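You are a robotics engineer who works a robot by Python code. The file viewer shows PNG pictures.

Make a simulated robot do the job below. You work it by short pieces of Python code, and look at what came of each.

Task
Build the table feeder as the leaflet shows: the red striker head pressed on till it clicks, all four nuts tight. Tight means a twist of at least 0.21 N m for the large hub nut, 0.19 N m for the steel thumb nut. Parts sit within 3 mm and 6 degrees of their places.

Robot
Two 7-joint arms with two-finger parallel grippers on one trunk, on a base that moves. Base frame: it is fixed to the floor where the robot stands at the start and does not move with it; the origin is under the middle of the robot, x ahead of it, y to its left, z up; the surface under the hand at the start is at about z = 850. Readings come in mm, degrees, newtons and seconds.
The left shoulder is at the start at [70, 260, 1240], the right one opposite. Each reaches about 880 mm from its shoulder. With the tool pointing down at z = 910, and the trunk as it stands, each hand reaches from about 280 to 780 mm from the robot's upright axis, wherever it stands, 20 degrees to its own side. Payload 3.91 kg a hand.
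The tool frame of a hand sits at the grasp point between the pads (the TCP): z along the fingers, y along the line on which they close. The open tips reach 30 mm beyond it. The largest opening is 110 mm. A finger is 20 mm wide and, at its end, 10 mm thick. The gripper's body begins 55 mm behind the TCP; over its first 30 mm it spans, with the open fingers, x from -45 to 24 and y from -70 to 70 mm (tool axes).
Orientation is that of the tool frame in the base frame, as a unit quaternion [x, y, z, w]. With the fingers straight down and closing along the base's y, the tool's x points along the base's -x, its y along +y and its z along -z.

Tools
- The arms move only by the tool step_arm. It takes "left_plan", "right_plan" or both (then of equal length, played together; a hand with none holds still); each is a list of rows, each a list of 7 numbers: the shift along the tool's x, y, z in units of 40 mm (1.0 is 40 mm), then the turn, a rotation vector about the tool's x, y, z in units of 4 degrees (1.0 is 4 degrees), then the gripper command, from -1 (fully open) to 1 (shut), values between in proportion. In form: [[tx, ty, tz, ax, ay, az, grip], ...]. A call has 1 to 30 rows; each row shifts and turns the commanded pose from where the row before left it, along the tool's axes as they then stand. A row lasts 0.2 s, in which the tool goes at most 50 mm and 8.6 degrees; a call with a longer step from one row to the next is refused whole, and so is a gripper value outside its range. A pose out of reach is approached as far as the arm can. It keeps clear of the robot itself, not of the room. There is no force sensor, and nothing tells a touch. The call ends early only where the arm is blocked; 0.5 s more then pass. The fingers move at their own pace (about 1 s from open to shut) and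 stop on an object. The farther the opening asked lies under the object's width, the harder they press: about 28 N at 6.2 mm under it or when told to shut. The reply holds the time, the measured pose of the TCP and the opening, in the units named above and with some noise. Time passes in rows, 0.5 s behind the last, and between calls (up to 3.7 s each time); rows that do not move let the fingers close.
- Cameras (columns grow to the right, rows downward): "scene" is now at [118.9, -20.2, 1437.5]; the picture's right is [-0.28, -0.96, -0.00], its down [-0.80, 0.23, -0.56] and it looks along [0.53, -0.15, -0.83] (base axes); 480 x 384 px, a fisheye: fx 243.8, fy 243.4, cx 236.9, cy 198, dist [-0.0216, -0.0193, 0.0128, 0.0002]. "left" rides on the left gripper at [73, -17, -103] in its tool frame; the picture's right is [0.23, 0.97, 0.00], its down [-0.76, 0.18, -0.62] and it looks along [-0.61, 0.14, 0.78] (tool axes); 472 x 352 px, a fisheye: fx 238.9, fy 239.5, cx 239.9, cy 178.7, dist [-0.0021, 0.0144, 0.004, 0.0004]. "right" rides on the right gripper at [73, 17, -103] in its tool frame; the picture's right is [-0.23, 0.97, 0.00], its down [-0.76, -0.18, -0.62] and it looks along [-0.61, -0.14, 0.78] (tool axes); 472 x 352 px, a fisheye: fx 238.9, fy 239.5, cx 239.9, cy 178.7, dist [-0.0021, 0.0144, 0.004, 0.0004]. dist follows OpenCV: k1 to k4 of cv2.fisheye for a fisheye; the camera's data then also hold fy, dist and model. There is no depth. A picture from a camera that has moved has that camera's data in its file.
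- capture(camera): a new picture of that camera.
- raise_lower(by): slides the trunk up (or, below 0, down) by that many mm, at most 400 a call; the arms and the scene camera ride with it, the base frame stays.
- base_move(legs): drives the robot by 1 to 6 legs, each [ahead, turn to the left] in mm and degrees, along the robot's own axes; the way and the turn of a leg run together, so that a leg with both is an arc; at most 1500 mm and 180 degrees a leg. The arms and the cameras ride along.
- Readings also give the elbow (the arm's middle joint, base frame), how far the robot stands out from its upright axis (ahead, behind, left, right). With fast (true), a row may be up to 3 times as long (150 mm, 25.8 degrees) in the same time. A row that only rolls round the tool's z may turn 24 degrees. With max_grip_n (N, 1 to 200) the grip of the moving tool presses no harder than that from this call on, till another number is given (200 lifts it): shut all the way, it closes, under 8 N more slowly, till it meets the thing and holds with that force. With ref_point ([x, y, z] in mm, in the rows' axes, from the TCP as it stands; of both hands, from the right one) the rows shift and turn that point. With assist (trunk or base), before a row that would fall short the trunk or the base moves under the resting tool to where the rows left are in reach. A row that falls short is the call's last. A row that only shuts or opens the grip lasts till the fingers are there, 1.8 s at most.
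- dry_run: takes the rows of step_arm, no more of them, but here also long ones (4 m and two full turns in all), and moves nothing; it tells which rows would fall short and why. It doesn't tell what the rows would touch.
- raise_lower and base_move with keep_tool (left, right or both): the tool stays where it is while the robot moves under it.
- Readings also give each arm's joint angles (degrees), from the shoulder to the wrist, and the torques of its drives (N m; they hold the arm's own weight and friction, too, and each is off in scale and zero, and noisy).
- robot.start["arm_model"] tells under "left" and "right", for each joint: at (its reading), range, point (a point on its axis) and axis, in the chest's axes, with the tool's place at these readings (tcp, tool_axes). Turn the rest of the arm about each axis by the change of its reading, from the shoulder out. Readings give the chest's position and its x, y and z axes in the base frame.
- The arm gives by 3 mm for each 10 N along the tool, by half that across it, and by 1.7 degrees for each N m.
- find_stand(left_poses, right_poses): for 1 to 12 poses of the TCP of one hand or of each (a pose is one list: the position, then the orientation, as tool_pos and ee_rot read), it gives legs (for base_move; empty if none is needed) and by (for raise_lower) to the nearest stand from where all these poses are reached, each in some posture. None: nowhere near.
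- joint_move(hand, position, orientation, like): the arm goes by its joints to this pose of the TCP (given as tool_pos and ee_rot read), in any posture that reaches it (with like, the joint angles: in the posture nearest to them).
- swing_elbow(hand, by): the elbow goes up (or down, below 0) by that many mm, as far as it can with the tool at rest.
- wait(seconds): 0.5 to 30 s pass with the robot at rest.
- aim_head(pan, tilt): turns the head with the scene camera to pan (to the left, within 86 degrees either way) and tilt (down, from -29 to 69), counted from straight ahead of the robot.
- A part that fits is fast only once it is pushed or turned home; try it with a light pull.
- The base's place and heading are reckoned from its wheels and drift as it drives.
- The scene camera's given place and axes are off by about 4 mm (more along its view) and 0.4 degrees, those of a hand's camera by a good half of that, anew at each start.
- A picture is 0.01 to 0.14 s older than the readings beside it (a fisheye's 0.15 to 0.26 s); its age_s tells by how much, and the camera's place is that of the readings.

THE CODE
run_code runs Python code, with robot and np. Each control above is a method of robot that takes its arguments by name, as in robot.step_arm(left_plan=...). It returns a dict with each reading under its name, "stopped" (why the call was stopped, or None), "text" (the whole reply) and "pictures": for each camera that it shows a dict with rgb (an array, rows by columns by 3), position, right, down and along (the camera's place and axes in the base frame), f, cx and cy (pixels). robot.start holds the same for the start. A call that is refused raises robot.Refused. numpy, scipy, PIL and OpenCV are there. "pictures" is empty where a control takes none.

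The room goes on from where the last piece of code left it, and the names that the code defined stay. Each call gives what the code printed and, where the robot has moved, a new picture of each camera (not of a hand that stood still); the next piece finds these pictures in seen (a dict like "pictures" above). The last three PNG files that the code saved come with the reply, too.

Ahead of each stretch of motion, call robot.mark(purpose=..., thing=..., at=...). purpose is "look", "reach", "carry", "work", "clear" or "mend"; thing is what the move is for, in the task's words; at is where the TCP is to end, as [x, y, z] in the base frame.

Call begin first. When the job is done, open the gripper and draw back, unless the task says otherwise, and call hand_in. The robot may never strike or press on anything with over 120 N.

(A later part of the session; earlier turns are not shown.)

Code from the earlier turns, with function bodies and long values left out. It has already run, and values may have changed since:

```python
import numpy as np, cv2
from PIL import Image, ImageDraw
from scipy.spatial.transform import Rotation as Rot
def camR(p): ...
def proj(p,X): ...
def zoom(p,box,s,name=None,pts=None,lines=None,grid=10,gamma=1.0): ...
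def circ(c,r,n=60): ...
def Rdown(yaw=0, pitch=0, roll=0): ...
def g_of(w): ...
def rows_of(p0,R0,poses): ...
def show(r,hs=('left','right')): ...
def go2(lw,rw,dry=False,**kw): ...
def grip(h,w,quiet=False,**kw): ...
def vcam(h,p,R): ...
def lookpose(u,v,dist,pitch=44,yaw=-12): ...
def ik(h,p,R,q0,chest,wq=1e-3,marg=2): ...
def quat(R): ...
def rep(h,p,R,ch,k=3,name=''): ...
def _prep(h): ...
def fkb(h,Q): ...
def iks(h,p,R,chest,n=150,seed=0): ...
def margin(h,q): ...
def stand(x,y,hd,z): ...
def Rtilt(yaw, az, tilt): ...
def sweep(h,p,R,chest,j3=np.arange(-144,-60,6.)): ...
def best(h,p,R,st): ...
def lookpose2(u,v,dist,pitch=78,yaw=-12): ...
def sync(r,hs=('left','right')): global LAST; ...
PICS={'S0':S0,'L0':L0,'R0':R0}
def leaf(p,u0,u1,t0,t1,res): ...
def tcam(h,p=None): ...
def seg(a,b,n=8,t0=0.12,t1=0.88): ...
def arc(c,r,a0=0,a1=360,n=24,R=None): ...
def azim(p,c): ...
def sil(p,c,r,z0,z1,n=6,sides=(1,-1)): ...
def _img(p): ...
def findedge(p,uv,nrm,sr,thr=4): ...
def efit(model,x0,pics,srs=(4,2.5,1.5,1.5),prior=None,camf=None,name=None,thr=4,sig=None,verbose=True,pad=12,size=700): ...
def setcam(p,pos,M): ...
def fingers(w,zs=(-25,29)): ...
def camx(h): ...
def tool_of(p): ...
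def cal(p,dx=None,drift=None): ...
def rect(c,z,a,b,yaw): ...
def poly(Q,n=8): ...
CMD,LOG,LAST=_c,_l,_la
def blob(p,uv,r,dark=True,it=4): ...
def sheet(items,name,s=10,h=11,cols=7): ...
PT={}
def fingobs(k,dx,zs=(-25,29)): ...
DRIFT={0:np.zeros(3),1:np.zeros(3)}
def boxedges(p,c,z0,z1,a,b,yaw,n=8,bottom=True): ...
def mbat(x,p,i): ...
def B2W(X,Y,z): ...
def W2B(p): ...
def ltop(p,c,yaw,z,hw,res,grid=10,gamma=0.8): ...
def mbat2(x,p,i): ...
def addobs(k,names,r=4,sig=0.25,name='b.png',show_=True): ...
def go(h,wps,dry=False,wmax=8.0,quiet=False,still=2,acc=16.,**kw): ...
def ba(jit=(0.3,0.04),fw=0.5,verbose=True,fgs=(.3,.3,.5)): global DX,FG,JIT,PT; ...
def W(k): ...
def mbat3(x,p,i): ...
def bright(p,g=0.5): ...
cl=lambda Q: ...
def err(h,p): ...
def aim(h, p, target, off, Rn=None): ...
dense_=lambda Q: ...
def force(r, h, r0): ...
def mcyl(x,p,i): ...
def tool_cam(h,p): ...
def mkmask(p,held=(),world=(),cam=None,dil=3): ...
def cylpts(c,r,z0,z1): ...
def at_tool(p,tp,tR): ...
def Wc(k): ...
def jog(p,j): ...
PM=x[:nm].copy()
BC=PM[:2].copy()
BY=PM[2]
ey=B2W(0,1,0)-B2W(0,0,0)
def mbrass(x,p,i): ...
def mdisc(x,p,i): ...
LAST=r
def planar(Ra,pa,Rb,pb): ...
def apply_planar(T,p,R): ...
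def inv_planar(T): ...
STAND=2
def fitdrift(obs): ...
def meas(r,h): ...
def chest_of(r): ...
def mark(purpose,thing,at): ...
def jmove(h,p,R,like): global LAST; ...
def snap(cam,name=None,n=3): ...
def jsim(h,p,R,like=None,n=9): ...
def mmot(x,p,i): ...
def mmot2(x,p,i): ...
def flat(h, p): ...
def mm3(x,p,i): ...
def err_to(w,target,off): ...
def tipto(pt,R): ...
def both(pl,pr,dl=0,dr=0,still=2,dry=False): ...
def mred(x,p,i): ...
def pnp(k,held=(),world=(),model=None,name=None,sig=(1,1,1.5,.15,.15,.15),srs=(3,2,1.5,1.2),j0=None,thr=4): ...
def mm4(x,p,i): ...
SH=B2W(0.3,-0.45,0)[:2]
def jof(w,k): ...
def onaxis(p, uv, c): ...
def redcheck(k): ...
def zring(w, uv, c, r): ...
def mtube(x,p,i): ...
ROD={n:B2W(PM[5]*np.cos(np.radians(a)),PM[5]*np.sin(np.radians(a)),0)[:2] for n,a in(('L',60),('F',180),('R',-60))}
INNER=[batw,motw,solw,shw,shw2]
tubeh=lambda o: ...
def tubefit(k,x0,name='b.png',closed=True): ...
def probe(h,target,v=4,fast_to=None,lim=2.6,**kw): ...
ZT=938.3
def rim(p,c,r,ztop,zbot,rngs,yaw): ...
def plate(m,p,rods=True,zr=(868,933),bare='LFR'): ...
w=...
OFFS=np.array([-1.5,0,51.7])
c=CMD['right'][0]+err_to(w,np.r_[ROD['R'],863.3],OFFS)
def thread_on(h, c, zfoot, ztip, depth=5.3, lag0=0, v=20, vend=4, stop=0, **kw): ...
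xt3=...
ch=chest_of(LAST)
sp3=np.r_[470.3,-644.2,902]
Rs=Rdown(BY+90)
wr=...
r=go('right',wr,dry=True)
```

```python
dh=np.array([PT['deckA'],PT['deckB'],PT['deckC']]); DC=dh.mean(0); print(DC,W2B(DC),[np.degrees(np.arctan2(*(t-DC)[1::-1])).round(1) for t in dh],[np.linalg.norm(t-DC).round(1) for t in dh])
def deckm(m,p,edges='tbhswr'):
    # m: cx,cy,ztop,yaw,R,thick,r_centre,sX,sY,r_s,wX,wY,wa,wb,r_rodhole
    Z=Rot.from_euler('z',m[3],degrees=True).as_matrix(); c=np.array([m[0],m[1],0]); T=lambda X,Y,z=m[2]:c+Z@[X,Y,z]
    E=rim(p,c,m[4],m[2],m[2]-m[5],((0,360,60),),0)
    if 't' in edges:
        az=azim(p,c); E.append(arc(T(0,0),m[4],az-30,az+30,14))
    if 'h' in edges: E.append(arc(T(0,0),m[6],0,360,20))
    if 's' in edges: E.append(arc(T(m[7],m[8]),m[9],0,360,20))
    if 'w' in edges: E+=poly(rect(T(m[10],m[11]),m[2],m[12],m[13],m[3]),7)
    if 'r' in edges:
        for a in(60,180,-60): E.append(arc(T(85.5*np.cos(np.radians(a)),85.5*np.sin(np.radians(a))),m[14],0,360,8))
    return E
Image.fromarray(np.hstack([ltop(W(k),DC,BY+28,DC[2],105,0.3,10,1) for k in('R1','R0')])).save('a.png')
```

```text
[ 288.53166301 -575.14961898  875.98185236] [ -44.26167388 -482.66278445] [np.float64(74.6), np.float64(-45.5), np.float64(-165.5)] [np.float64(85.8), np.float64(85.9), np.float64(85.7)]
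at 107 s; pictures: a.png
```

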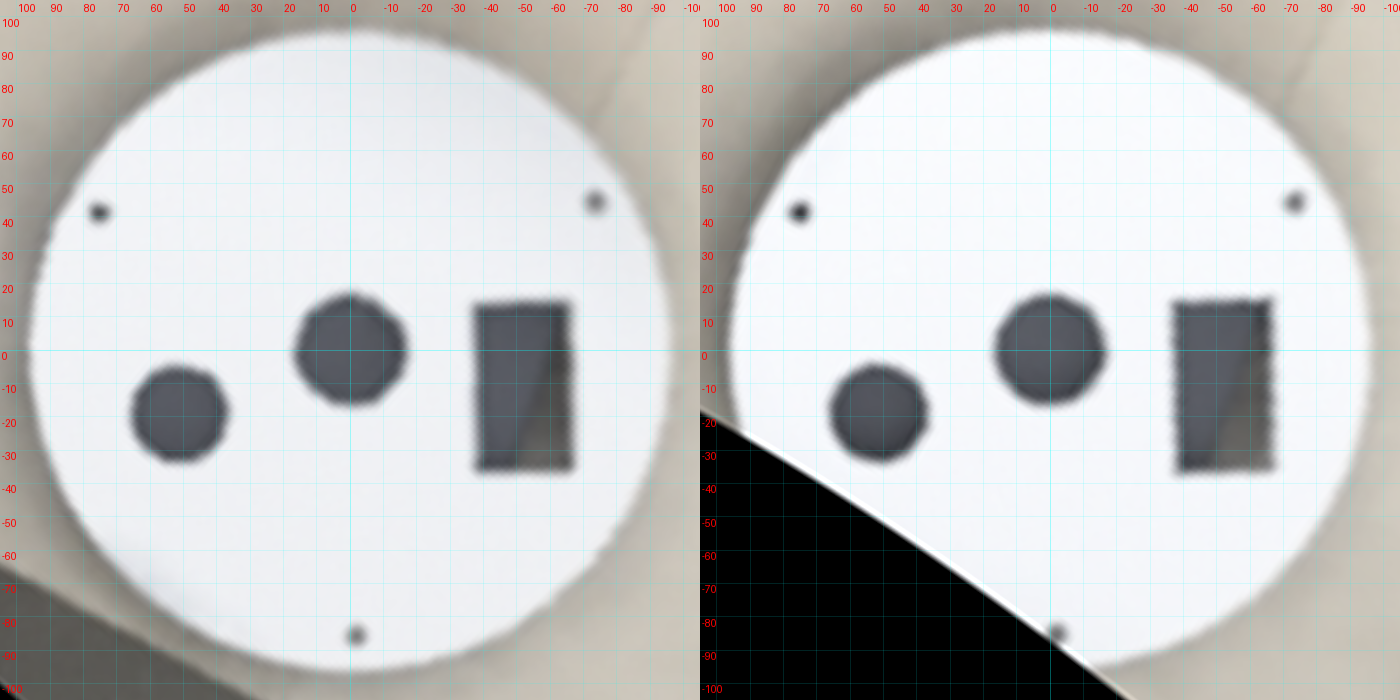

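```python
w21=Wc('R21'); w21['mask']=mkmask(w21,dil=2)
pp=[w21,W('R1'),W('R0'),W('L1')]
m0=np.r_[DC,14.5,96,4,17,-18,52,14.7,-12,-51.5,51,29.5,3]; nd=len(m0)
x=efit(lambda x,p,i:deckm(x[:nd],p,'tbhswr' if i==0 else 'bhsw'),np.r_[m0,np.zeros(3)],pp,camf=lambda x,p,i:jog(p,np.r_[x[nd:nd+3],0,0,0]) if i==0 else p,sig=np.r_[3,3,3,2,2,2,2,2,2,2,2,2,2,2,1,1,1,1],name='a.png',size=700,srs=(3,2,1.5,1.2),thr=3,pad=5)
im=np.array(Image.open('a.png')); Image.fromarray(im[:,:1400]).save('a.png'); DK=x[:nd].copy()
print(tubefit('R21',(243.5,172.5),'c.png',False))
mark('reach','black spacer',CMD['right'][0]); grip('right',0)
snap('right','R22',4); OFFS=tubefit('R22',(243.5,172.5),'c.png'); print(OFFS)
```

```text
fit [ 288.55 -575.2   875.74   14.66   95.72    4.87   16.6   -17.82   51.82   14.54  -11.87  -51.75   51.71   29.42    3.16   -0.27   -0.83   -0.77] sd [0.09 0.12 0.31 0.12 0.1  0.19 0.1  0.22 0.19 0.12 0.16 0.17 0.25 0.28 0.12 0.23 0.28 0.33] n [70, 128, 114, 81] mad 0.10
fit [ -1.8   -0.07   7.08 -53.04  -3.58   2.97] sd [0.55 0.12 0.07 0.98 0.75 0.07] n [54] mad 0.11
[-1.79954618  0.07460273 53.04073204]
t 107.5 stopped None chest [118.5, -102.6, 1237.3]
right [ 470.1398514  -643.78299082  901.3       ] err [-0.2  0.4 -0.7] [-0.02 -0.16 -0.15] yaw 75.2 w 14.1 
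   q [109.9, 78.7, -129.9, 111.7, -69.5, -3.9, 44.1] tq [10.9, -5.99, 8.38, -1.0, -0.36, 0.05, 0.4] elb [270.3, -732.9, 1250.0]
R22 cam-cmd [ 0.08 -0.36 -0.62] [-0.04 -0.05 -0.14]
fit [ -0.78  -0.05   6.79 -52.03  -1.92   3.02] sd [0.75 0.17 0.19 1.42 1.02 0.07] n [31] mad 0.11
[-0.78334712  0.05308294 52.02780335]
at 108 s; pictures: scene, right, a.png, c.png
```

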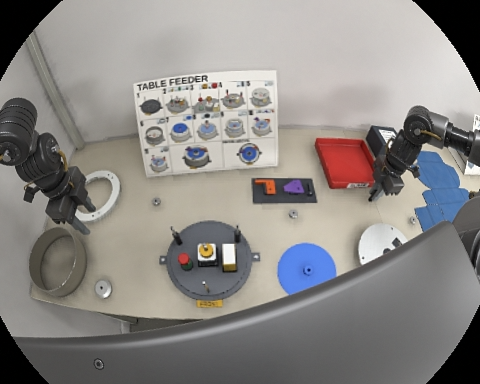

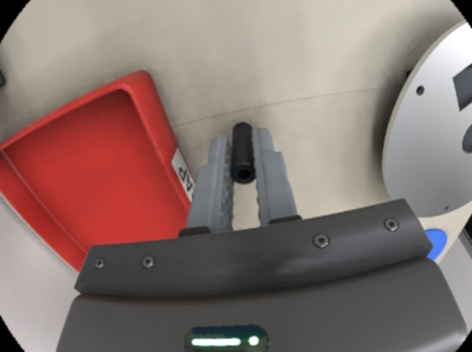

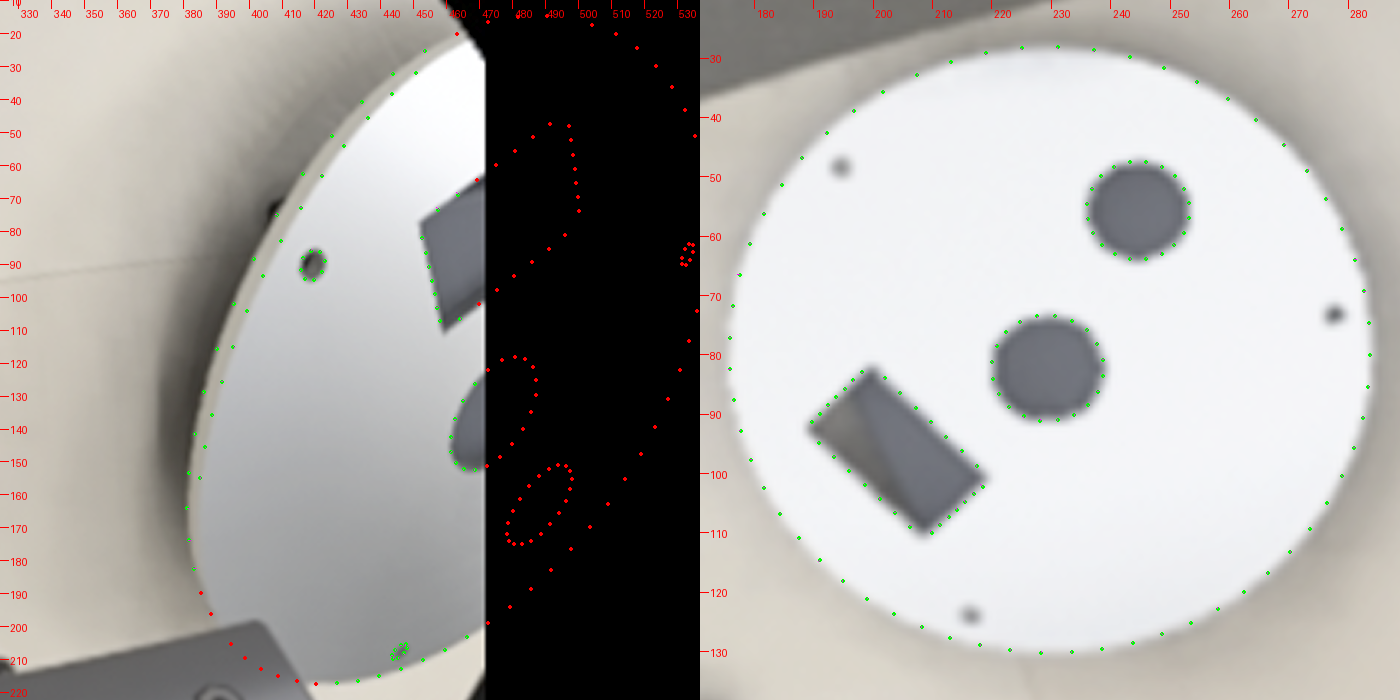

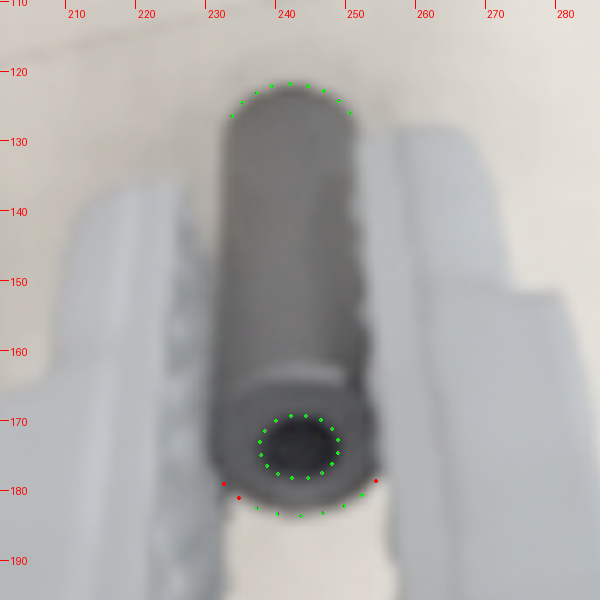

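```python
OFFS=np.array([-1.3,0,52.5])
print({k:W2B(PT[k]).round().tolist() for k in('black','nut1','nut2','nut3','cone','bluehub','orR','puR','ringA','ringB')})
keys=[('right','rodF',B2W(-85.5,0,915)),('right','rodFhi',B2W(-85.5,0,1020)),('right','ctrHi',B2W(0,0,1010)),('right','deck',np.r_[DC[:2],902]),('right','deckHi',np.r_[DC[:2],1000]),('right','blue',np.r_[PT['bluehub'][:2],885]),('right','blueHi',np.r_[PT['bluehub'][:2],990]),('right','black',np.r_[PT['black'][:2],883]),('right','nut3',np.r_[PT['nut3'][:2],883]),('right','nut3Hi',np.r_[PT['nut3'][:2],950]),('right','or',np.r_[PT['orP'][:2],895]),('right','orHi',np.r_[PT['orP'][:2],960]),('right','rodL',B2W(43,74,990)),
('left','cone',np.r_[PT['cone'][:2],883]),('left','coneHi',np.r_[PT['cone'][:2],990]),('left','shell',B2W(-25,361,915)),('left','ring',B2W(217,300,890)),('left','nut1',np.r_[PT['nut1'][:2],883]),('left','ctr',B2W(0,0,975)),('left','rodL',B2W(43,74,990))]
print([k[1] for k in keys])
for X,Y,z in((-440,0,1240),(-470,0,1240),(-440,-40,1240),(-470,-40,1240),(-440,0,1290),(-440,-40,1290),(-420,0,1290)):
    c=B2W(X,Y,z); st=stand(c[0],c[1],BY,z); print((X,Y,z),[best(h,p_,Rdown(180),st) for h,n,p_ in keys])
```

```text
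{'black': [-92.0, -677.0], 'nut1': [176.0, 153.0], 'nut2': [114.0, -232.0], 'nut3': [56.0, -647.0], 'cone': [-87.0, 284.0], 'bluehub': [-50.0, -245.0], 'orR': [191.0, -176.0], 'puR': [189.0, -260.0], 'ringA': [130.0, 358.0], 'ringB': [277.0, 325.0]}
['rodF', 'rodFhi', 'ctrHi', 'deck', 'deckHi', 'blue', 'blueHi', 'black', 'nut3', 'nut3Hi', 'or', 'orHi', 'rodL', 'cone', 'coneHi', 'shell', 'ring', 'nut1', 'ctr', 'rodL']
(-440, 0, 1240) [17, 19, 21, 17, 9, 16, 9, 16, 21, 15, 21, 19, 11, 9, 1, 19, 21, 21, 20, 26]
(-470, 0, 1240) [19, 21, 21, 18, 9, 21, 15, 18, 21, 15, 15, 15, 10, 15, 7, 20, 16, 21, 21, 24]
(-440, -40, 1240) [13, 15, 16, 17, 9, 17, 10, 16, 21, 15, 21, 19, 5, 10, 2, 18, 21, 21, 24, 24]
(-470, -40, 1240) [13, 15, 15, 19, 11, 21, 16, 18, 21, 15, 9, 15, 3, 16, 8, 19, 15, 21, 25, 23]
(-440, 0, 1290) [16, 18, 20, 21, 12, 21, 11, 26, 25, 19, 21, 21, 10, 15, 4, 21, 21, 23, 20, 24]
(-440, -40, 1290) [12, 13, 14, 21, 15, 21, 12, 26, 25, 19, 21, 21, 4, 17, 5, 21, 21, 23, 24, 23]
(-420, 0, 1290) [15, 17, 20, 21, 11, 18, 7, 26, 25, 19, 21, 21, 11, 12, 0, 21, 22, 23, 20, 25]
at 108 s; pictures: none, as the robot has not moved
```

```python
mark('carry','black spacer',np.r_[ROD['F'],916])
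wp=[dict(p=CMD['right'][0]+[0,0,50],b=30),dict(p=B2W(150,-400,1000))]
r=go('right',wp,dry=True)
def drive(legs):
    global LAST,STAND
    sb=robot.capture(camera='scene')['pictures']['scene']
    r=robot.base_move(legs=legs); LAST=r; LOG.append({k:v for k,v in r.items() if k!='pictures'}); print(r['stopped'],r['robot x, y, heading'])
    q=robot.capture(camera='scene')['pictures']['scene']; T=planar(camR(sb),sb['position'],camR(q),q['position']); print(T.round(2))
    D=DRIFT[STAND]
    for h in CMD:
        p,R=apply_planar(inv_planar(D),CMD[h][0],CMD[h][1]); p,R=apply_planar([T[0],T[1],T[3]],p,R); CMD[h][0],CMD[h][1]=apply_planar(D,p,R)
    STAND+=1; DRIFT[STAND]=D.copy(); return r
if 'every row' in r['text']:
    go('right',wp,still=0)
    r=drive([[0,-41],[-149,0],[0,28]]); show(r)
    snap('scene','S4'); snap('right','R23'); snap('left','L25')
    items=[];NEW=[]
    for k,ns in(('S4',['cone','nut1','nut2','bluehub','deckA','deckB','deckC','black','puR','ringA','ringB']),):
        for n in ns:
            uv=proj(W(k),PT[n]); c,con=blob(PICS[k],uv,3.2); c,con=blob(PICS[k],c,2.3)
            NEW.append([k,n,c,0.25]); items.append((PICS[k],c,'%d %s %s'%(len(NEW)-1,k,n))); print(k,n,(c-uv).round(1),round(con))
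    sheet(items,'a.png',s=8,cols=8)
```

```text
6 rows: every row is in reach
t 109.9 stopped None chest [118.6, -102.3, 1240.6]
right [ 496.86501488 -542.31587478  999.2       ] err [-0.5  1.9 -0.8] [-0.02 -0.16 -0.15] yaw 75.2 w 14.1 
   q [118.9, 66.7, -123.0, 126.1, -78.6, 5.2, 69.9] tq [13.15, -6.41, 8.52, -2.26, -0.26, 0.09, 0.34] elb [333.2, -707.7, 1309.7]
None [11.1, -2.8, -14.2]
[-84.09 124.35   0.   -12.66]
t 114.8 stopped None chest [9.7, -1.1, 1240.6]
left [ 491.19727572  132.49162868 1024.1       ] err [-0.1  2.  -0.9] [-0.02  0.26 -0.1 ] yaw -117.4 w 50.1 
   q [114.8, 36.6, -115.5, 126.5, -70.2, 10.2, 74.1] tq [15.48, -3.97, 6.51, -0.99, -0.03, -0.09, -0.04] elb [477.5, 356.3, 1364.3]
right [ 282.29823154 -515.25122102 1000.6       ] err [0.4 0.1 0.6] [-0.1  -0.06 -0.1 ] yaw 62.6 w 14.1 
   q [118.8, 66.8, -122.7, 126.0, -78.8, 5.3, 69.7] tq [13.75, -6.34, 8.44, -2.33, -0.27, 0.06, 0.37] elb [81.9, -636.7, 1309.0]
R23 cam-cmd [ 1.59  1.39 -0.86] [-0.06 -0.12 -0.14]
L25 cam-cmd [-0.72  1.39  1.2 ] [-0.01  0.25 -0.13]
S4 cone [-0.4 -0.2] 100
S4 nut1 [-0.1 -0.3] 40
S4 nut2 [-0.4  0.1] 33
S4 bluehub [-0.5  0.1] 71
S4 deckA [-5.1  1.7] 12
S4 deckB [1.2 5.2] 13
S4 deckC [-0.2  0.6] 72
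S4 black [-3.   1.6] 27
S4 puR [-4.1  5.5] 14
S4 ringA [-10.2  -5.2] 4
S4 ringB [-2.5  4.3] 22
at 115 s; pictures: scene, right, left, a.png
```

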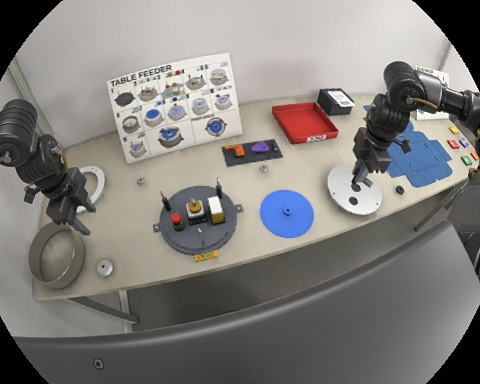

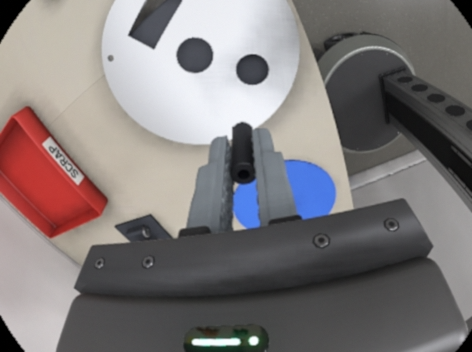

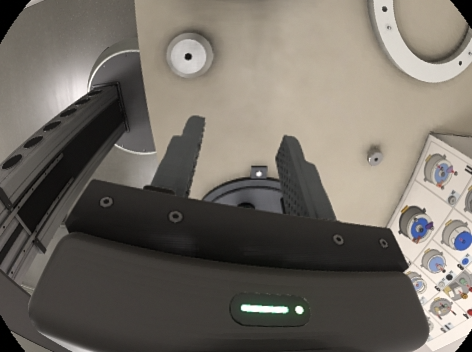

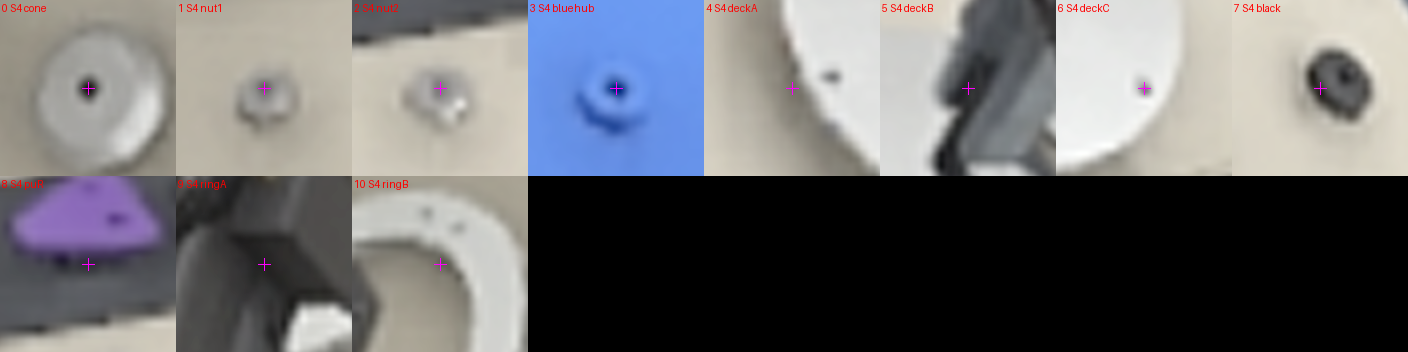

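```python
def redrift(D):
    old=DRIFT[STAND]
    for h in CMD: CMD[h][0],CMD[h][1]=apply_planar(D,*apply_planar(inv_planar(old),CMD[h][0],CMD[h][1]))
    DRIFT[STAND]=np.array(D)
print(DRIFT[STAND]); redrift(fitdrift([NEW[i] for i in(0,1,2,3,6)]))
for k in('R23','L25'): PICS[k]['cmd']=list(CMD[PICS[k]['cam']])
Rs=Rdown(BY+90); tg=np.r_[ROD['F'],962]-Rs@OFFS+[0,1.0,0]
wr=[dict(p=B2W(-50,-200,1028),R=Rs,b=80),dict(p=tg+[0,0,12],b=14),dict(p=tg,v=12)]
r=go('right',wr,dry=True)
INNER.append(cylpts(ROD['R'],7.5,863,914))
if 'every row' in r['text']:
    mark('carry','black spacer',np.r_[ROD['F'],916]); go('right',wr); snap('right','R24',5)
    w=pnp('R24',held=[tubeh(OFFS)],world=INNER,name='a.png',sig=(2,2,2,.15,.15,.15),j0=[0,-1,0.5],model=lambda p:plate(PM,p,bare='F'),thr=2.5,srs=(4,3,2,1.5,1.2)); print(jof(w,'R24'),'to go',err_to(w,np.r_[ROD['F'],962],OFFS).round(2))
    tp,tR=w['tool']; q=tp+tR@OFFS
    zoom(bright(w,.7),(220,80,265,140),12,'b.png',lines=[circ(np.r_[ROD['F'],z],2.6) for z in(863.3,ZT)]+[circ(q,7.15)])
```

```text
[ 1.03447789  0.7960645  -0.07066503]
[-0.08 -1.79  0.11] 0.12
13 rows: every row is in reach
t 118.0 stopped None chest [10.5, 0.4, 1238.9]
right [ 372.10389396  -96.56628146 1014.        ] err [ 2.   1.4 -0.5] [ 0.05 -0.25 -0.22] yaw 75.2 w 14.1 
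   q [110.3, -1.5, -104.6, 118.7, -67.1, 10.5, 120.4] tq [18.25, 3.25, 7.95, -3.09, -0.32, 0.12, 0.36] elb [369.0, -319.2, 1365.4]
R24 cam-cmd [ 2.46  0.09 -0.16] [ 0.1  -0.21 -0.25]
fit [ 1.05 -0.24 -0.58  0.21 -0.43 -0.25] sd [0.25 0.43 0.3  0.12 0.1  0.1 ] n [83] mad 0.09
[ 1.0500753  -1.23828115 -0.07863762] to go [-1.45  0.04  0.07]
at 118 s; pictures: scene, right, a.png, b.png
```

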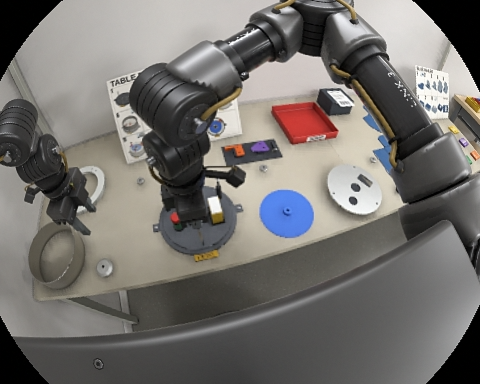

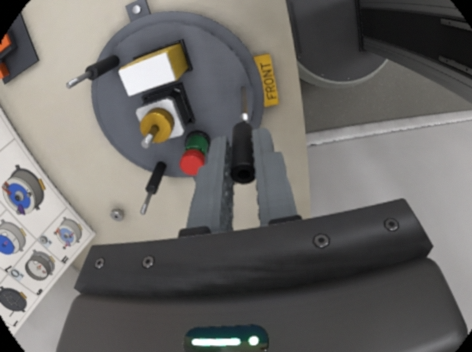

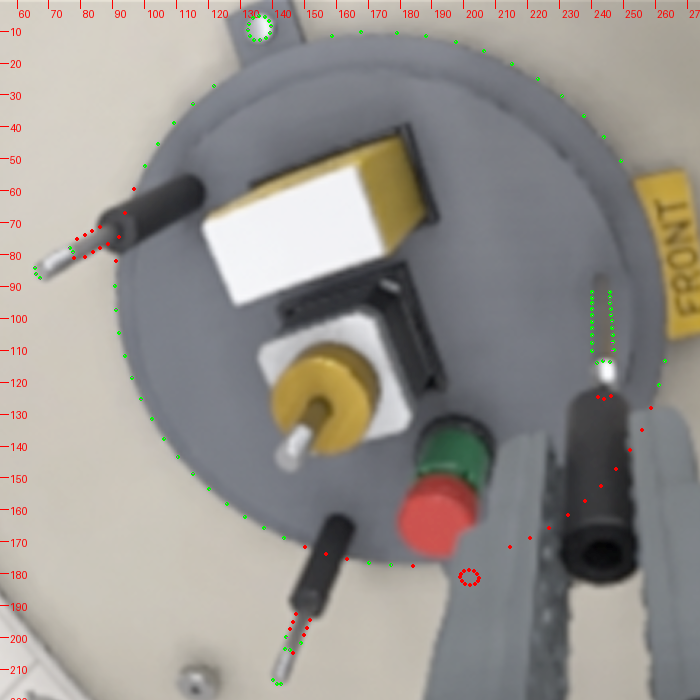

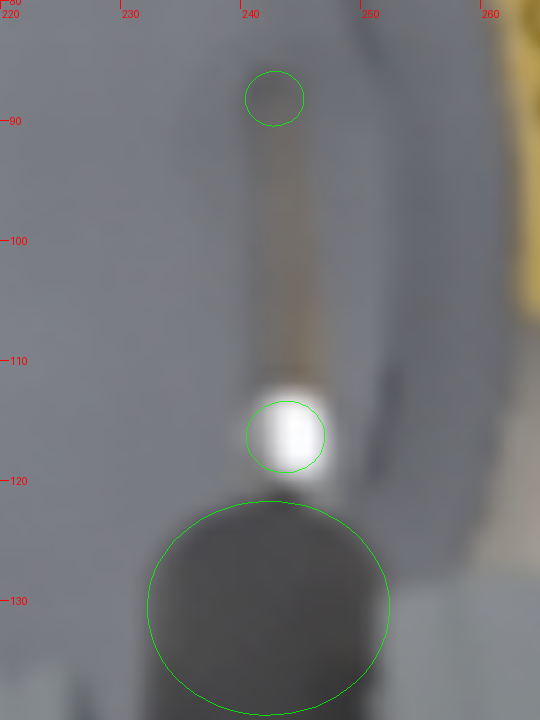

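```python
c=CMD['right'][0]+err_to(w,np.r_[ROD['F'],863.3],OFFS)-0.2*ey
ok=thread_on('right',c,863.3,950.3,lag0=-0.4)
snap('right','R25',3); zoom(bright(PICS['R25'],.7),(200,85,290,215),6,'a.png')
```

```text
probe right force [ 0.3 -0.2 -1.9] lag read [3.  0.8 0.6] cam [ 2.3  1.7 -0.8] w 14.1 True
t 120.8 stopped None chest [9.4, -0.7, 1242.3]
right [371.3052488  -97.26782682 915.6       ] err [ 2.7  0.8 -0.3] [-0.02 -0.16 -0.22] yaw 75.2 w 14.1 
   q [98.5, -4.5, -114.0, 114.0, -64.1, -2.1, 116.8] tq [19.91, 1.17, 8.38, -2.04, -0.3, -0.04, 0.38] elb [389.8, -305.9, 1282.9]
[ 2.4 -0.7 -5.1]
R25 cam-cmd [ 2.43  0.12 -0.38] [ 0.12 -0.08 -0.17]
at 121 s; pictures: scene, right, a.png
```

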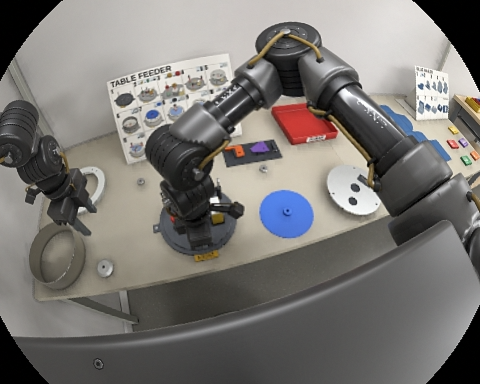

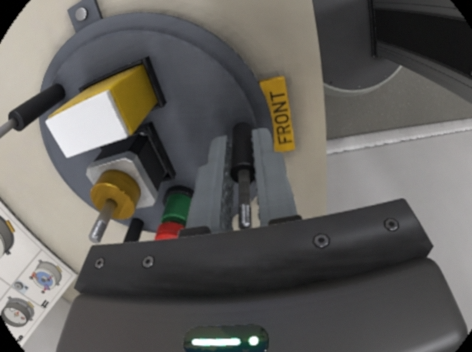

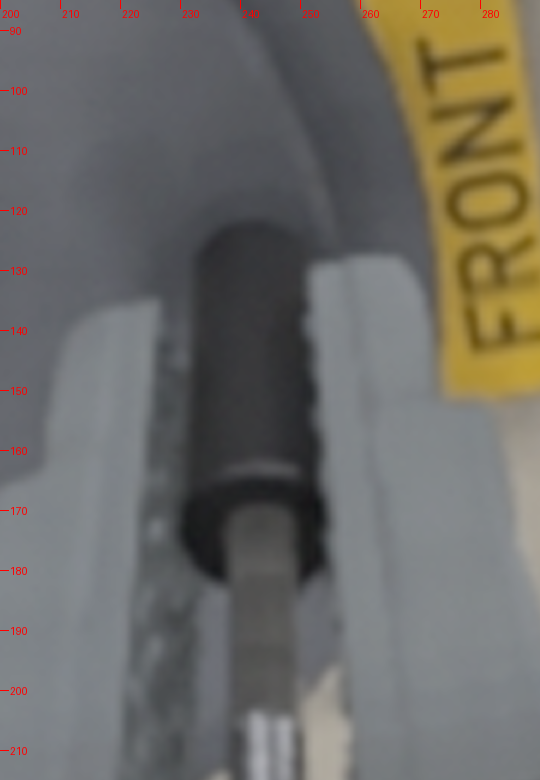

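```python
INNER.append(cylpts(ROD['F'],7.5,863,914))
def D2W(m,X,Y,z):
    a=np.radians(m[3]); return np.array([m[0]+X*np.cos(a)-Y*np.sin(a),m[1]+X*np.sin(a)+Y*np.cos(a),z])
mark('clear','black spacer',CMD['right'][0]+[0,0,85]); grip('right',30,quiet=True)
Rd=Rdown(DK[3]+180); gp=D2W(DK,-17.8,2.1,900.7)
wr=[dict(p=CMD['right'][0]+[0,0,88],b=25),dict(p=B2W(-40,-250,1000),R=Rdown(BY+150),w=70,b=120),dict(p=gp+[0,0,45],R=Rd,w=89.5,b=25),dict(p=gp+[0,0,22],v=14)]
r=go('right',wr,dry=True)
def deckfit(k,m0,edges='bhswr',held=False,name='a.png',w=None,sigz=1.5):
    w=w or Wc(k); w['mask']=mkmask(w,dil=1)
    x=efit(lambda x,p,i:deckm(np.r_[x,DK[4:]],p,edges),m0,[w],sig=[5,5,sigz,2],name=name,size=900,srs=(4,3,2,1.5,1.2),thr=3,pad=5); return x
if 'every row' in r['text']:
    mark('reach','deck plate',gp); go('right',wr); snap('right','R26',4)
    xd=deckfit('R26',DK[:4]); print(xd-DK[:4])
```

```text
21 rows: every row is in reach
t 126.6 stopped None chest [9.1, -1.2, 1242.0]
right [ 271.33112329 -576.26200657  922.3       ] err [ 0.5  1.4 -0.4] [-0.23 -0.03 -0.18] yaw -165.5 w 89.0 
   q [108.6, 71.8, -126.9, 113.7, -70.2, -2.6, -79.0] tq [13.39, -4.59, 8.46, -1.28, -0.23, 0.06, 0.38] elb [61.0, -645.2, 1268.0]
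R26 cam-cmd [ 1.66  0.4  -0.61] [-0.36 -0.09 -0.24]
fit [ 288.56 -575.67  876.1    15.03] sd [0.07 0.07 0.1  0.07] n [114] mad 0.31
[ 0.01204318 -0.46928403  0.3584523   0.36709546]
at 127 s; pictures: scene, right, a.png
```

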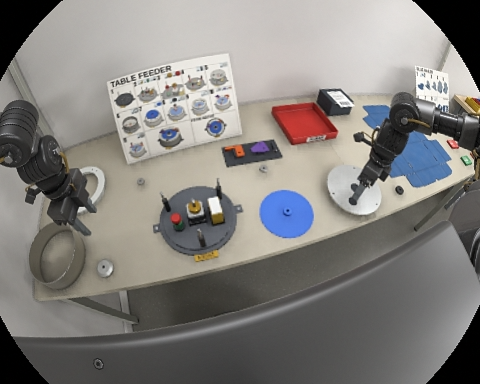

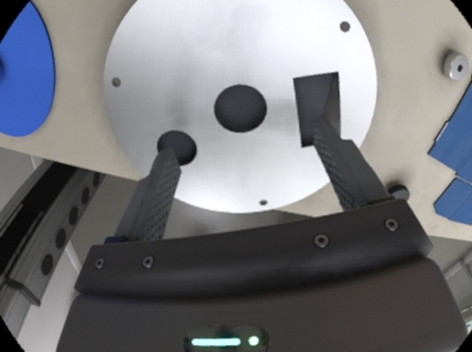

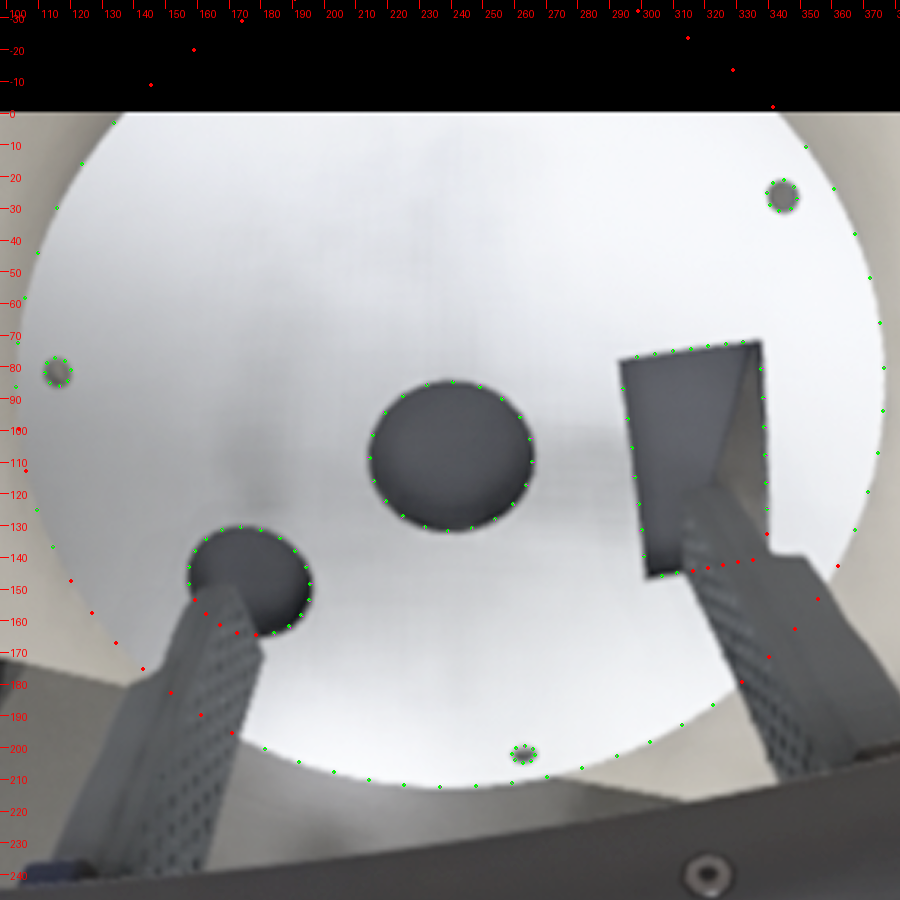

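```python
w=Wc('R26'); w['mask']=mkmask(w,dil=1)
x=efit(lambda x,p,i:deckm(x,p,'bhswr'),np.r_[xd,DK[4:]],[w],sig=[3,3,2,2,1,.01,1,1,1,1,1,1,1,1,1],srs=(2,1.5,1.2),thr=3); DK=x.copy()
Rd=Rdown(DK[3]+180); gp=D2W(DK,DK[7],2.0,DK[2]-5+30-0.3); print(gp)
r0=LAST; r=go('right',[dict(p=gp+[0,0,9],R=Rd,v=8,b=1),dict(p=gp,v=3.5)]); print(force(r,'right',r0))
snap('right','R27',4); xd=deckfit('R27',DK[:4]); print(xd-DK[:4], 'tips above deck underside',CMD['right'][0][2]-30-(xd[2]-5))
```

```text
fit [ 288.56 -575.69  876.36   15.01   95.47    4.87   17.03  -17.84   51.72   14.97  -11.77  -51.69   51.91   30.31    3.24] sd [0.08 0.05 0.18 0.07 0.14 0.01 0.07 0.16 0.16 0.1  0.16 0.12 0.27 0.17 0.07] n [114] mad 0.09
[ 270.81470014 -578.37953447  901.0649833 ]
t 128.1 stopped None chest [9.0, -0.9, 1241.9]
right [ 272.93711367 -579.35890742  902.5       ] err [ 2.1 -1.   1.4] [-0.1  -0.13  0.03] yaw -165.0 w 88.9 
   q [102.6, 71.7, -123.6, 111.7, -68.4, -4.3, -81.1] tq [12.84, -2.8, 8.04, -1.36, -0.21, 0.08, 0.35] elb [67.4, -648.0, 1260.0]
[ 2.4  1.4 -0.7]
R27 cam-cmd [ 1.03  1.48 -0.31] [-0.15  0.04 -0.06]
fit [ 288.38 -575.54  875.01   14.83] sd [0.05 0.04 0.07 0.05] n [95] mad 0.07
[-0.18074501  0.15175773 -1.35003095 -0.17992131] tips above deck underside 1.0500309519704842
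at 128 s; pictures: scene, right, a.png
```

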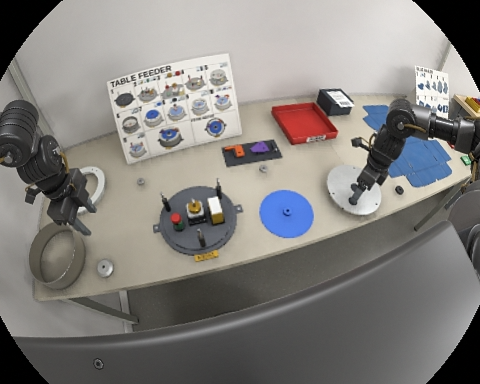

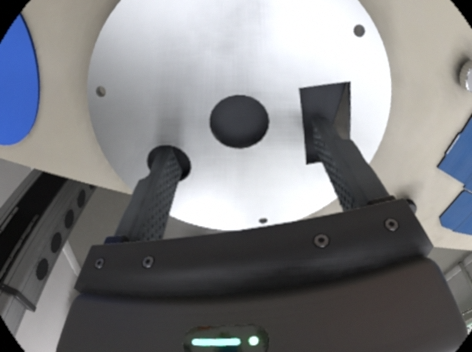

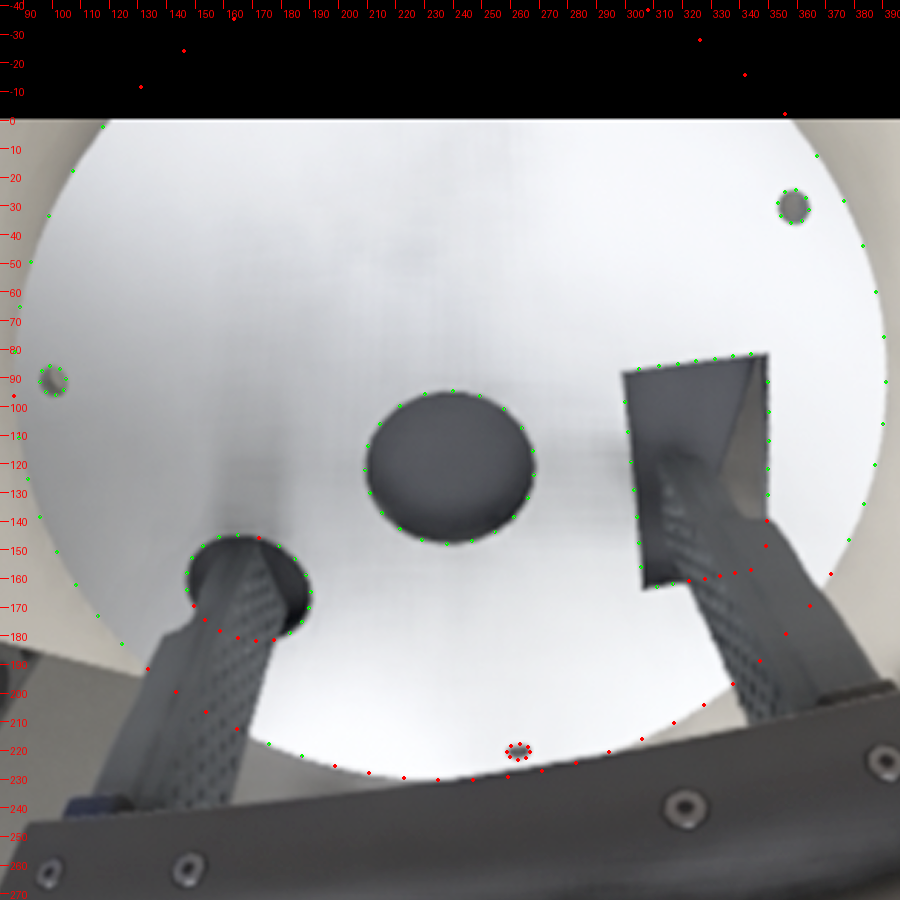

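```python
r0=LAST; r=go('right',dict(p=CMD['right'][0]+[0,0,-1.6],v=2),still=0); print(force(r,'right',r0))
r=grip('right',0); print(force(r,'right',r0))
snap('right','R28',4); xd=deckfit('R28',xd); print('tips above deck underside',CMD['right'][0][2]-30-(xd[2]-5))
```

```text
t 128.5 stopped None chest [9.2, -0.8, 1241.9]
right [ 272.83692052 -579.25910094  902.5       ] err [ 2.  -0.9  3. ] [-0.08 -0.24  0.03] yaw -165.0 w 88.8 
   q [102.6, 71.8, -123.6, 111.8, -68.4, -4.3, -81.1] tq [10.23, -2.86, 6.86, -0.73, -0.12, 0.33, 0.34] elb [66.2, -646.5, 1259.4]
[-0.1 -2.1  6.9]
t 129.6 stopped None chest [9.1, -0.6, 1241.8]
right [ 272.83750052 -579.55910038  902.4       ] err [ 2.  -1.2  2.9] [ 0.02 -0.11 -0.08] yaw -165.1 w 76.1 
   q [102.5, 71.8, -123.5, 111.6, -68.4, -4.1, -81.2] tq [10.65, -2.76, 6.81, -0.4, -0.2, 0.41, 0.4] elb [66.2, -646.5, 1259.4]
[ 0.8 -2.6  4.9]
R28 cam-cmd [1.8  1.03 1.13] [ 0.05 -0.   -0.12]
fit [ 288.29 -575.53  873.49   15.09] sd [0.05 0.05 0.08 0.06] n [82] mad 0.12
tips above deck underside 0.97123390932245
at 130 s; pictures: scene, right, a.png
```

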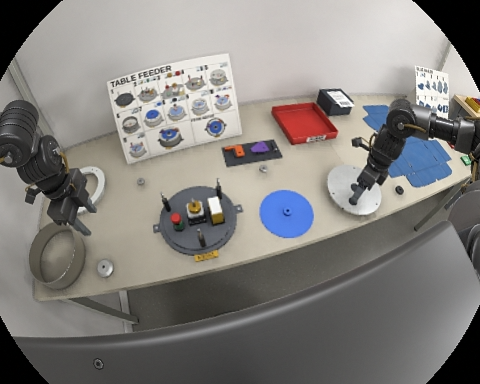

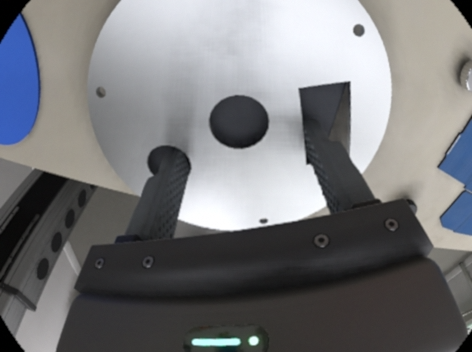

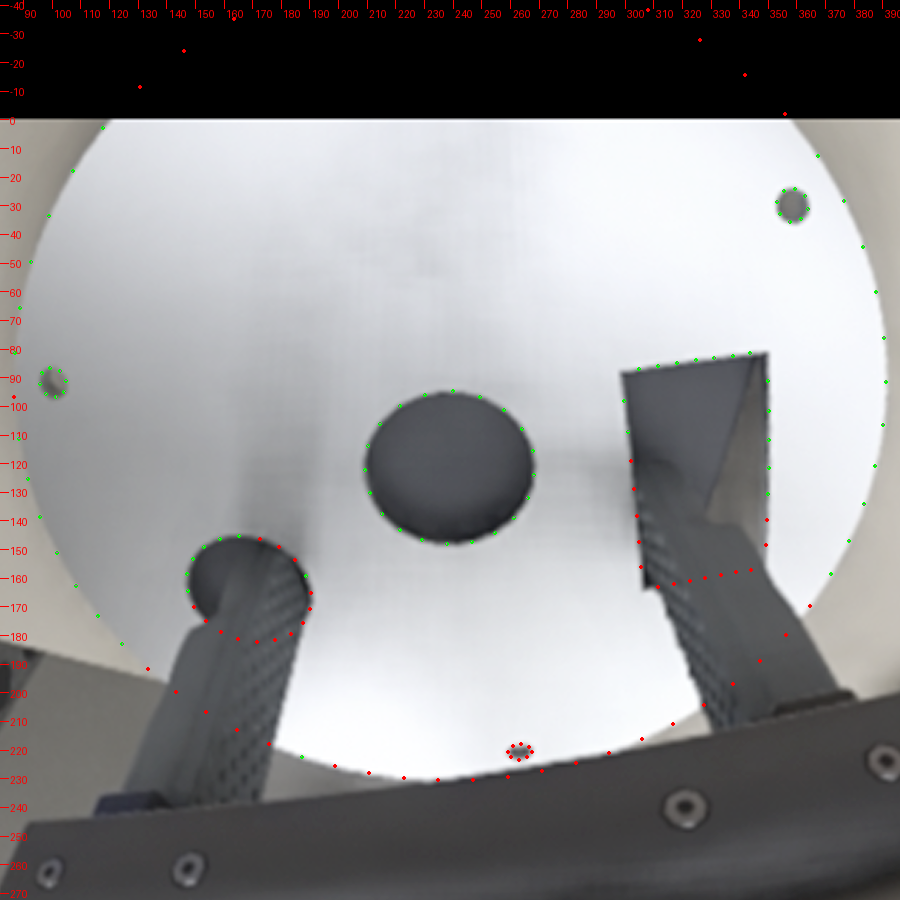

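```python
mark('carry','deck plate',B2W(-17.8,2,943))
r=go('right',[dict(p=CMD['right'][0]+[0,0,8],v=4,b=1),dict(p=CMD['right'][0]+[0,0,30],v=12)]); print(force(r,'right',r0))
snap('right','R29',4)
def deckhand(k,x0=None,name='a.png'):
    p=PICS[k]; f=flat('right',p); f['mask']=mkmask(f,dil=1); f['mask'][205:235,250:275]=255
    def m(x,p,i):
        M=Rot.from_euler('xyz',[x[4],x[5],x[3]],degrees=True).as_matrix(); mm=np.r_[0,0,0,0,DK[4:]]
        q=setcam(p,M.T@(p['position']-x[:3]),M.T@camR(p))
        return [(P@M.T+x[:3],T@M.T) for P,T in deckm(mm,q,'bhswr')]
    x=efit(m,x0 if x0 is not None else [17.8,-2,-26,0,0,0],[f],sig=[5,5,3,2,3,3],name=name,size=900,srs=(4,3,2,1.5,1.2),thr=3,pad=5); return x
h28=deckhand('R28'); h29=deckhand('R29',h28)
```

```text
t 131.1 stopped None chest [9.3, -1.1, 1242.5]
right [ 271.53402293 -577.7616171   929.7       ] err [0.7 0.6 0.2] [ 0.    0.   -0.08] yaw -165.1 w 76.1 
   q [106.2, 72.8, -121.5, 113.6, -73.5, -2.0, -79.9] tq [13.61, -4.88, 9.41, -1.75, -0.09, 0.01, 0.38] elb [58.6, -646.8, 1264.2]
[-3.8 -0.9  0.2]
R29 cam-cmd [1.82 0.62 0.44] [-0.03  0.15 -0.08]
fit [ 17.63  -1.67 -25.98   0.1   -0.2    0.  ] sd [0.05 0.07 0.08 0.06 0.09 0.12] n [89] mad 0.08
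fit [ 17.61  -1.69 -25.92   0.09  -0.17   0.04] sd [0.06 0.07 0.08 0.07 0.09 0.12] n [90] mad 0.12
at 131 s; pictures: scene, right, a.png
```

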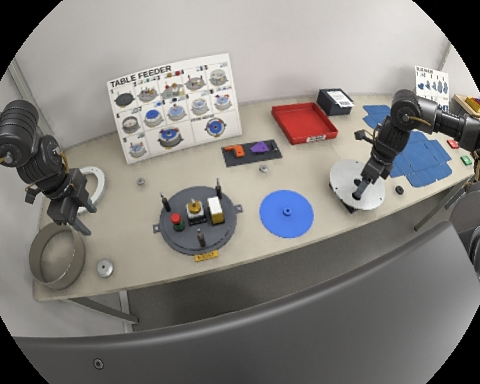

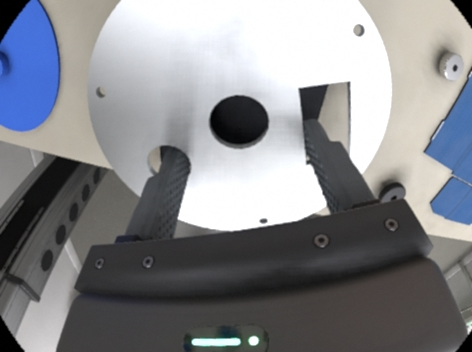

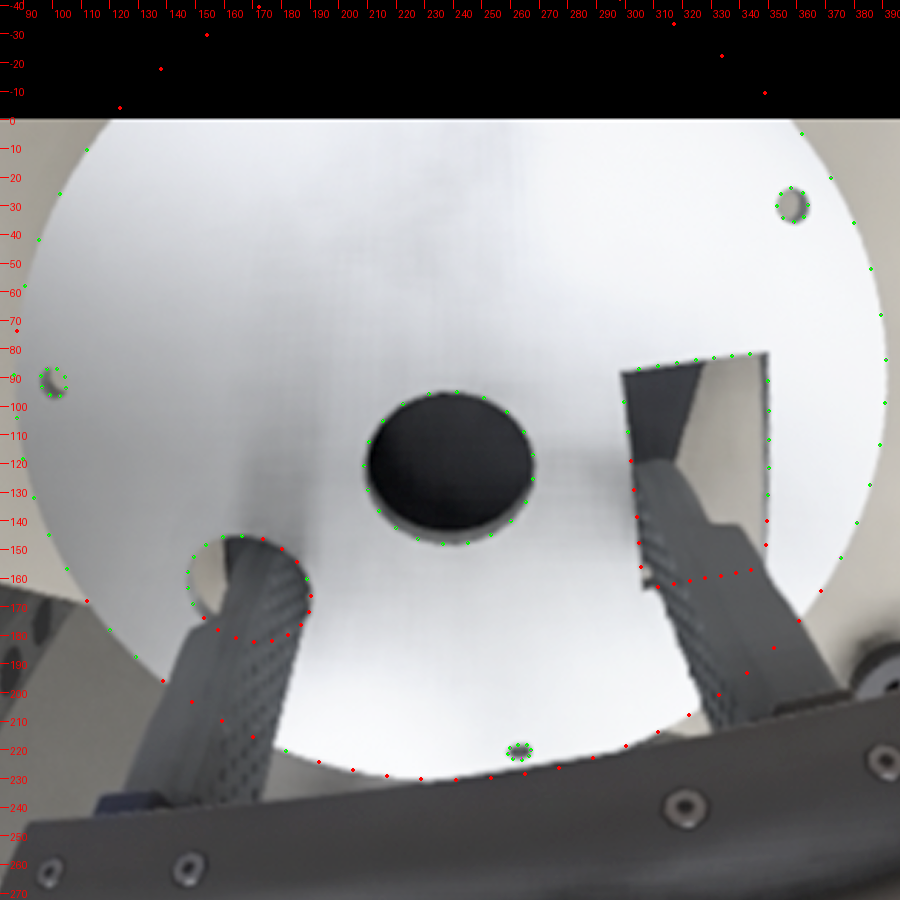

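```python
OFFD=np.array([17.61,1.69,30.4]); Rd=Rdown(BY+180-0.09)
tg=np.r_[BC,956.5]-Rd@OFFD+[-0.8,1.0,0]
wr=[dict(p=CMD['right'][0]+[0,0,65],b=45,v=30),dict(p=B2W(-15,-230,1003),R=Rd,b=80,v=34),dict(p=tg+[0,0,14],b=14,v=30),dict(p=tg,v=8)]
r=go('right',wr,dry=True)
if 'every row' in r['text']:
    go('right',wr,acc=8.,wmax=5.); snap('right','R30',5); h30=deckhand('R30',h29,name=None)
    w=Wc('R30')
    zoom(bright(w,1.0),(0,0,472,250),3,'a.png',lines=[circ(np.r_[SH,947.8],3.2),circ(np.r_[SH,917.8],15.6)]+[circ(np.r_[ROD[k],950.3],1.9) for k in ROD],pts=[PT['nut1'],PT['nut2'],PT['cone'],PT['bluehub']])
```

```text
20 rows: every row is in reach
t 136.0 stopped None chest [9.3, 0.0, 1242.5]
right [ 438.1333508  -111.73865205  985.8       ] err [ 2.3  0.5 -1.1] [ 0.1  -0.13  0.01] yaw 165.3 w 75.8 
   q [104.5, -0.6, -107.4, 104.0, -69.4, 9.7, 14.7] tq [21.84, 2.91, 9.68, -2.85, -0.2, -0.12, 0.32] elb [379.9, -328.6, 1326.8]
R30 cam-cmd [ 2.78  0.54 -0.01] [ 0.18 -0.19  0.05]
fit [ 17.77  -1.59 -29.54   0.25   0.1    2.98] sd [0.06 0.08 0.08 0.06 0.1  0.12] n [96] mad 0.15
at 136 s; pictures: scene, right, a.png
```

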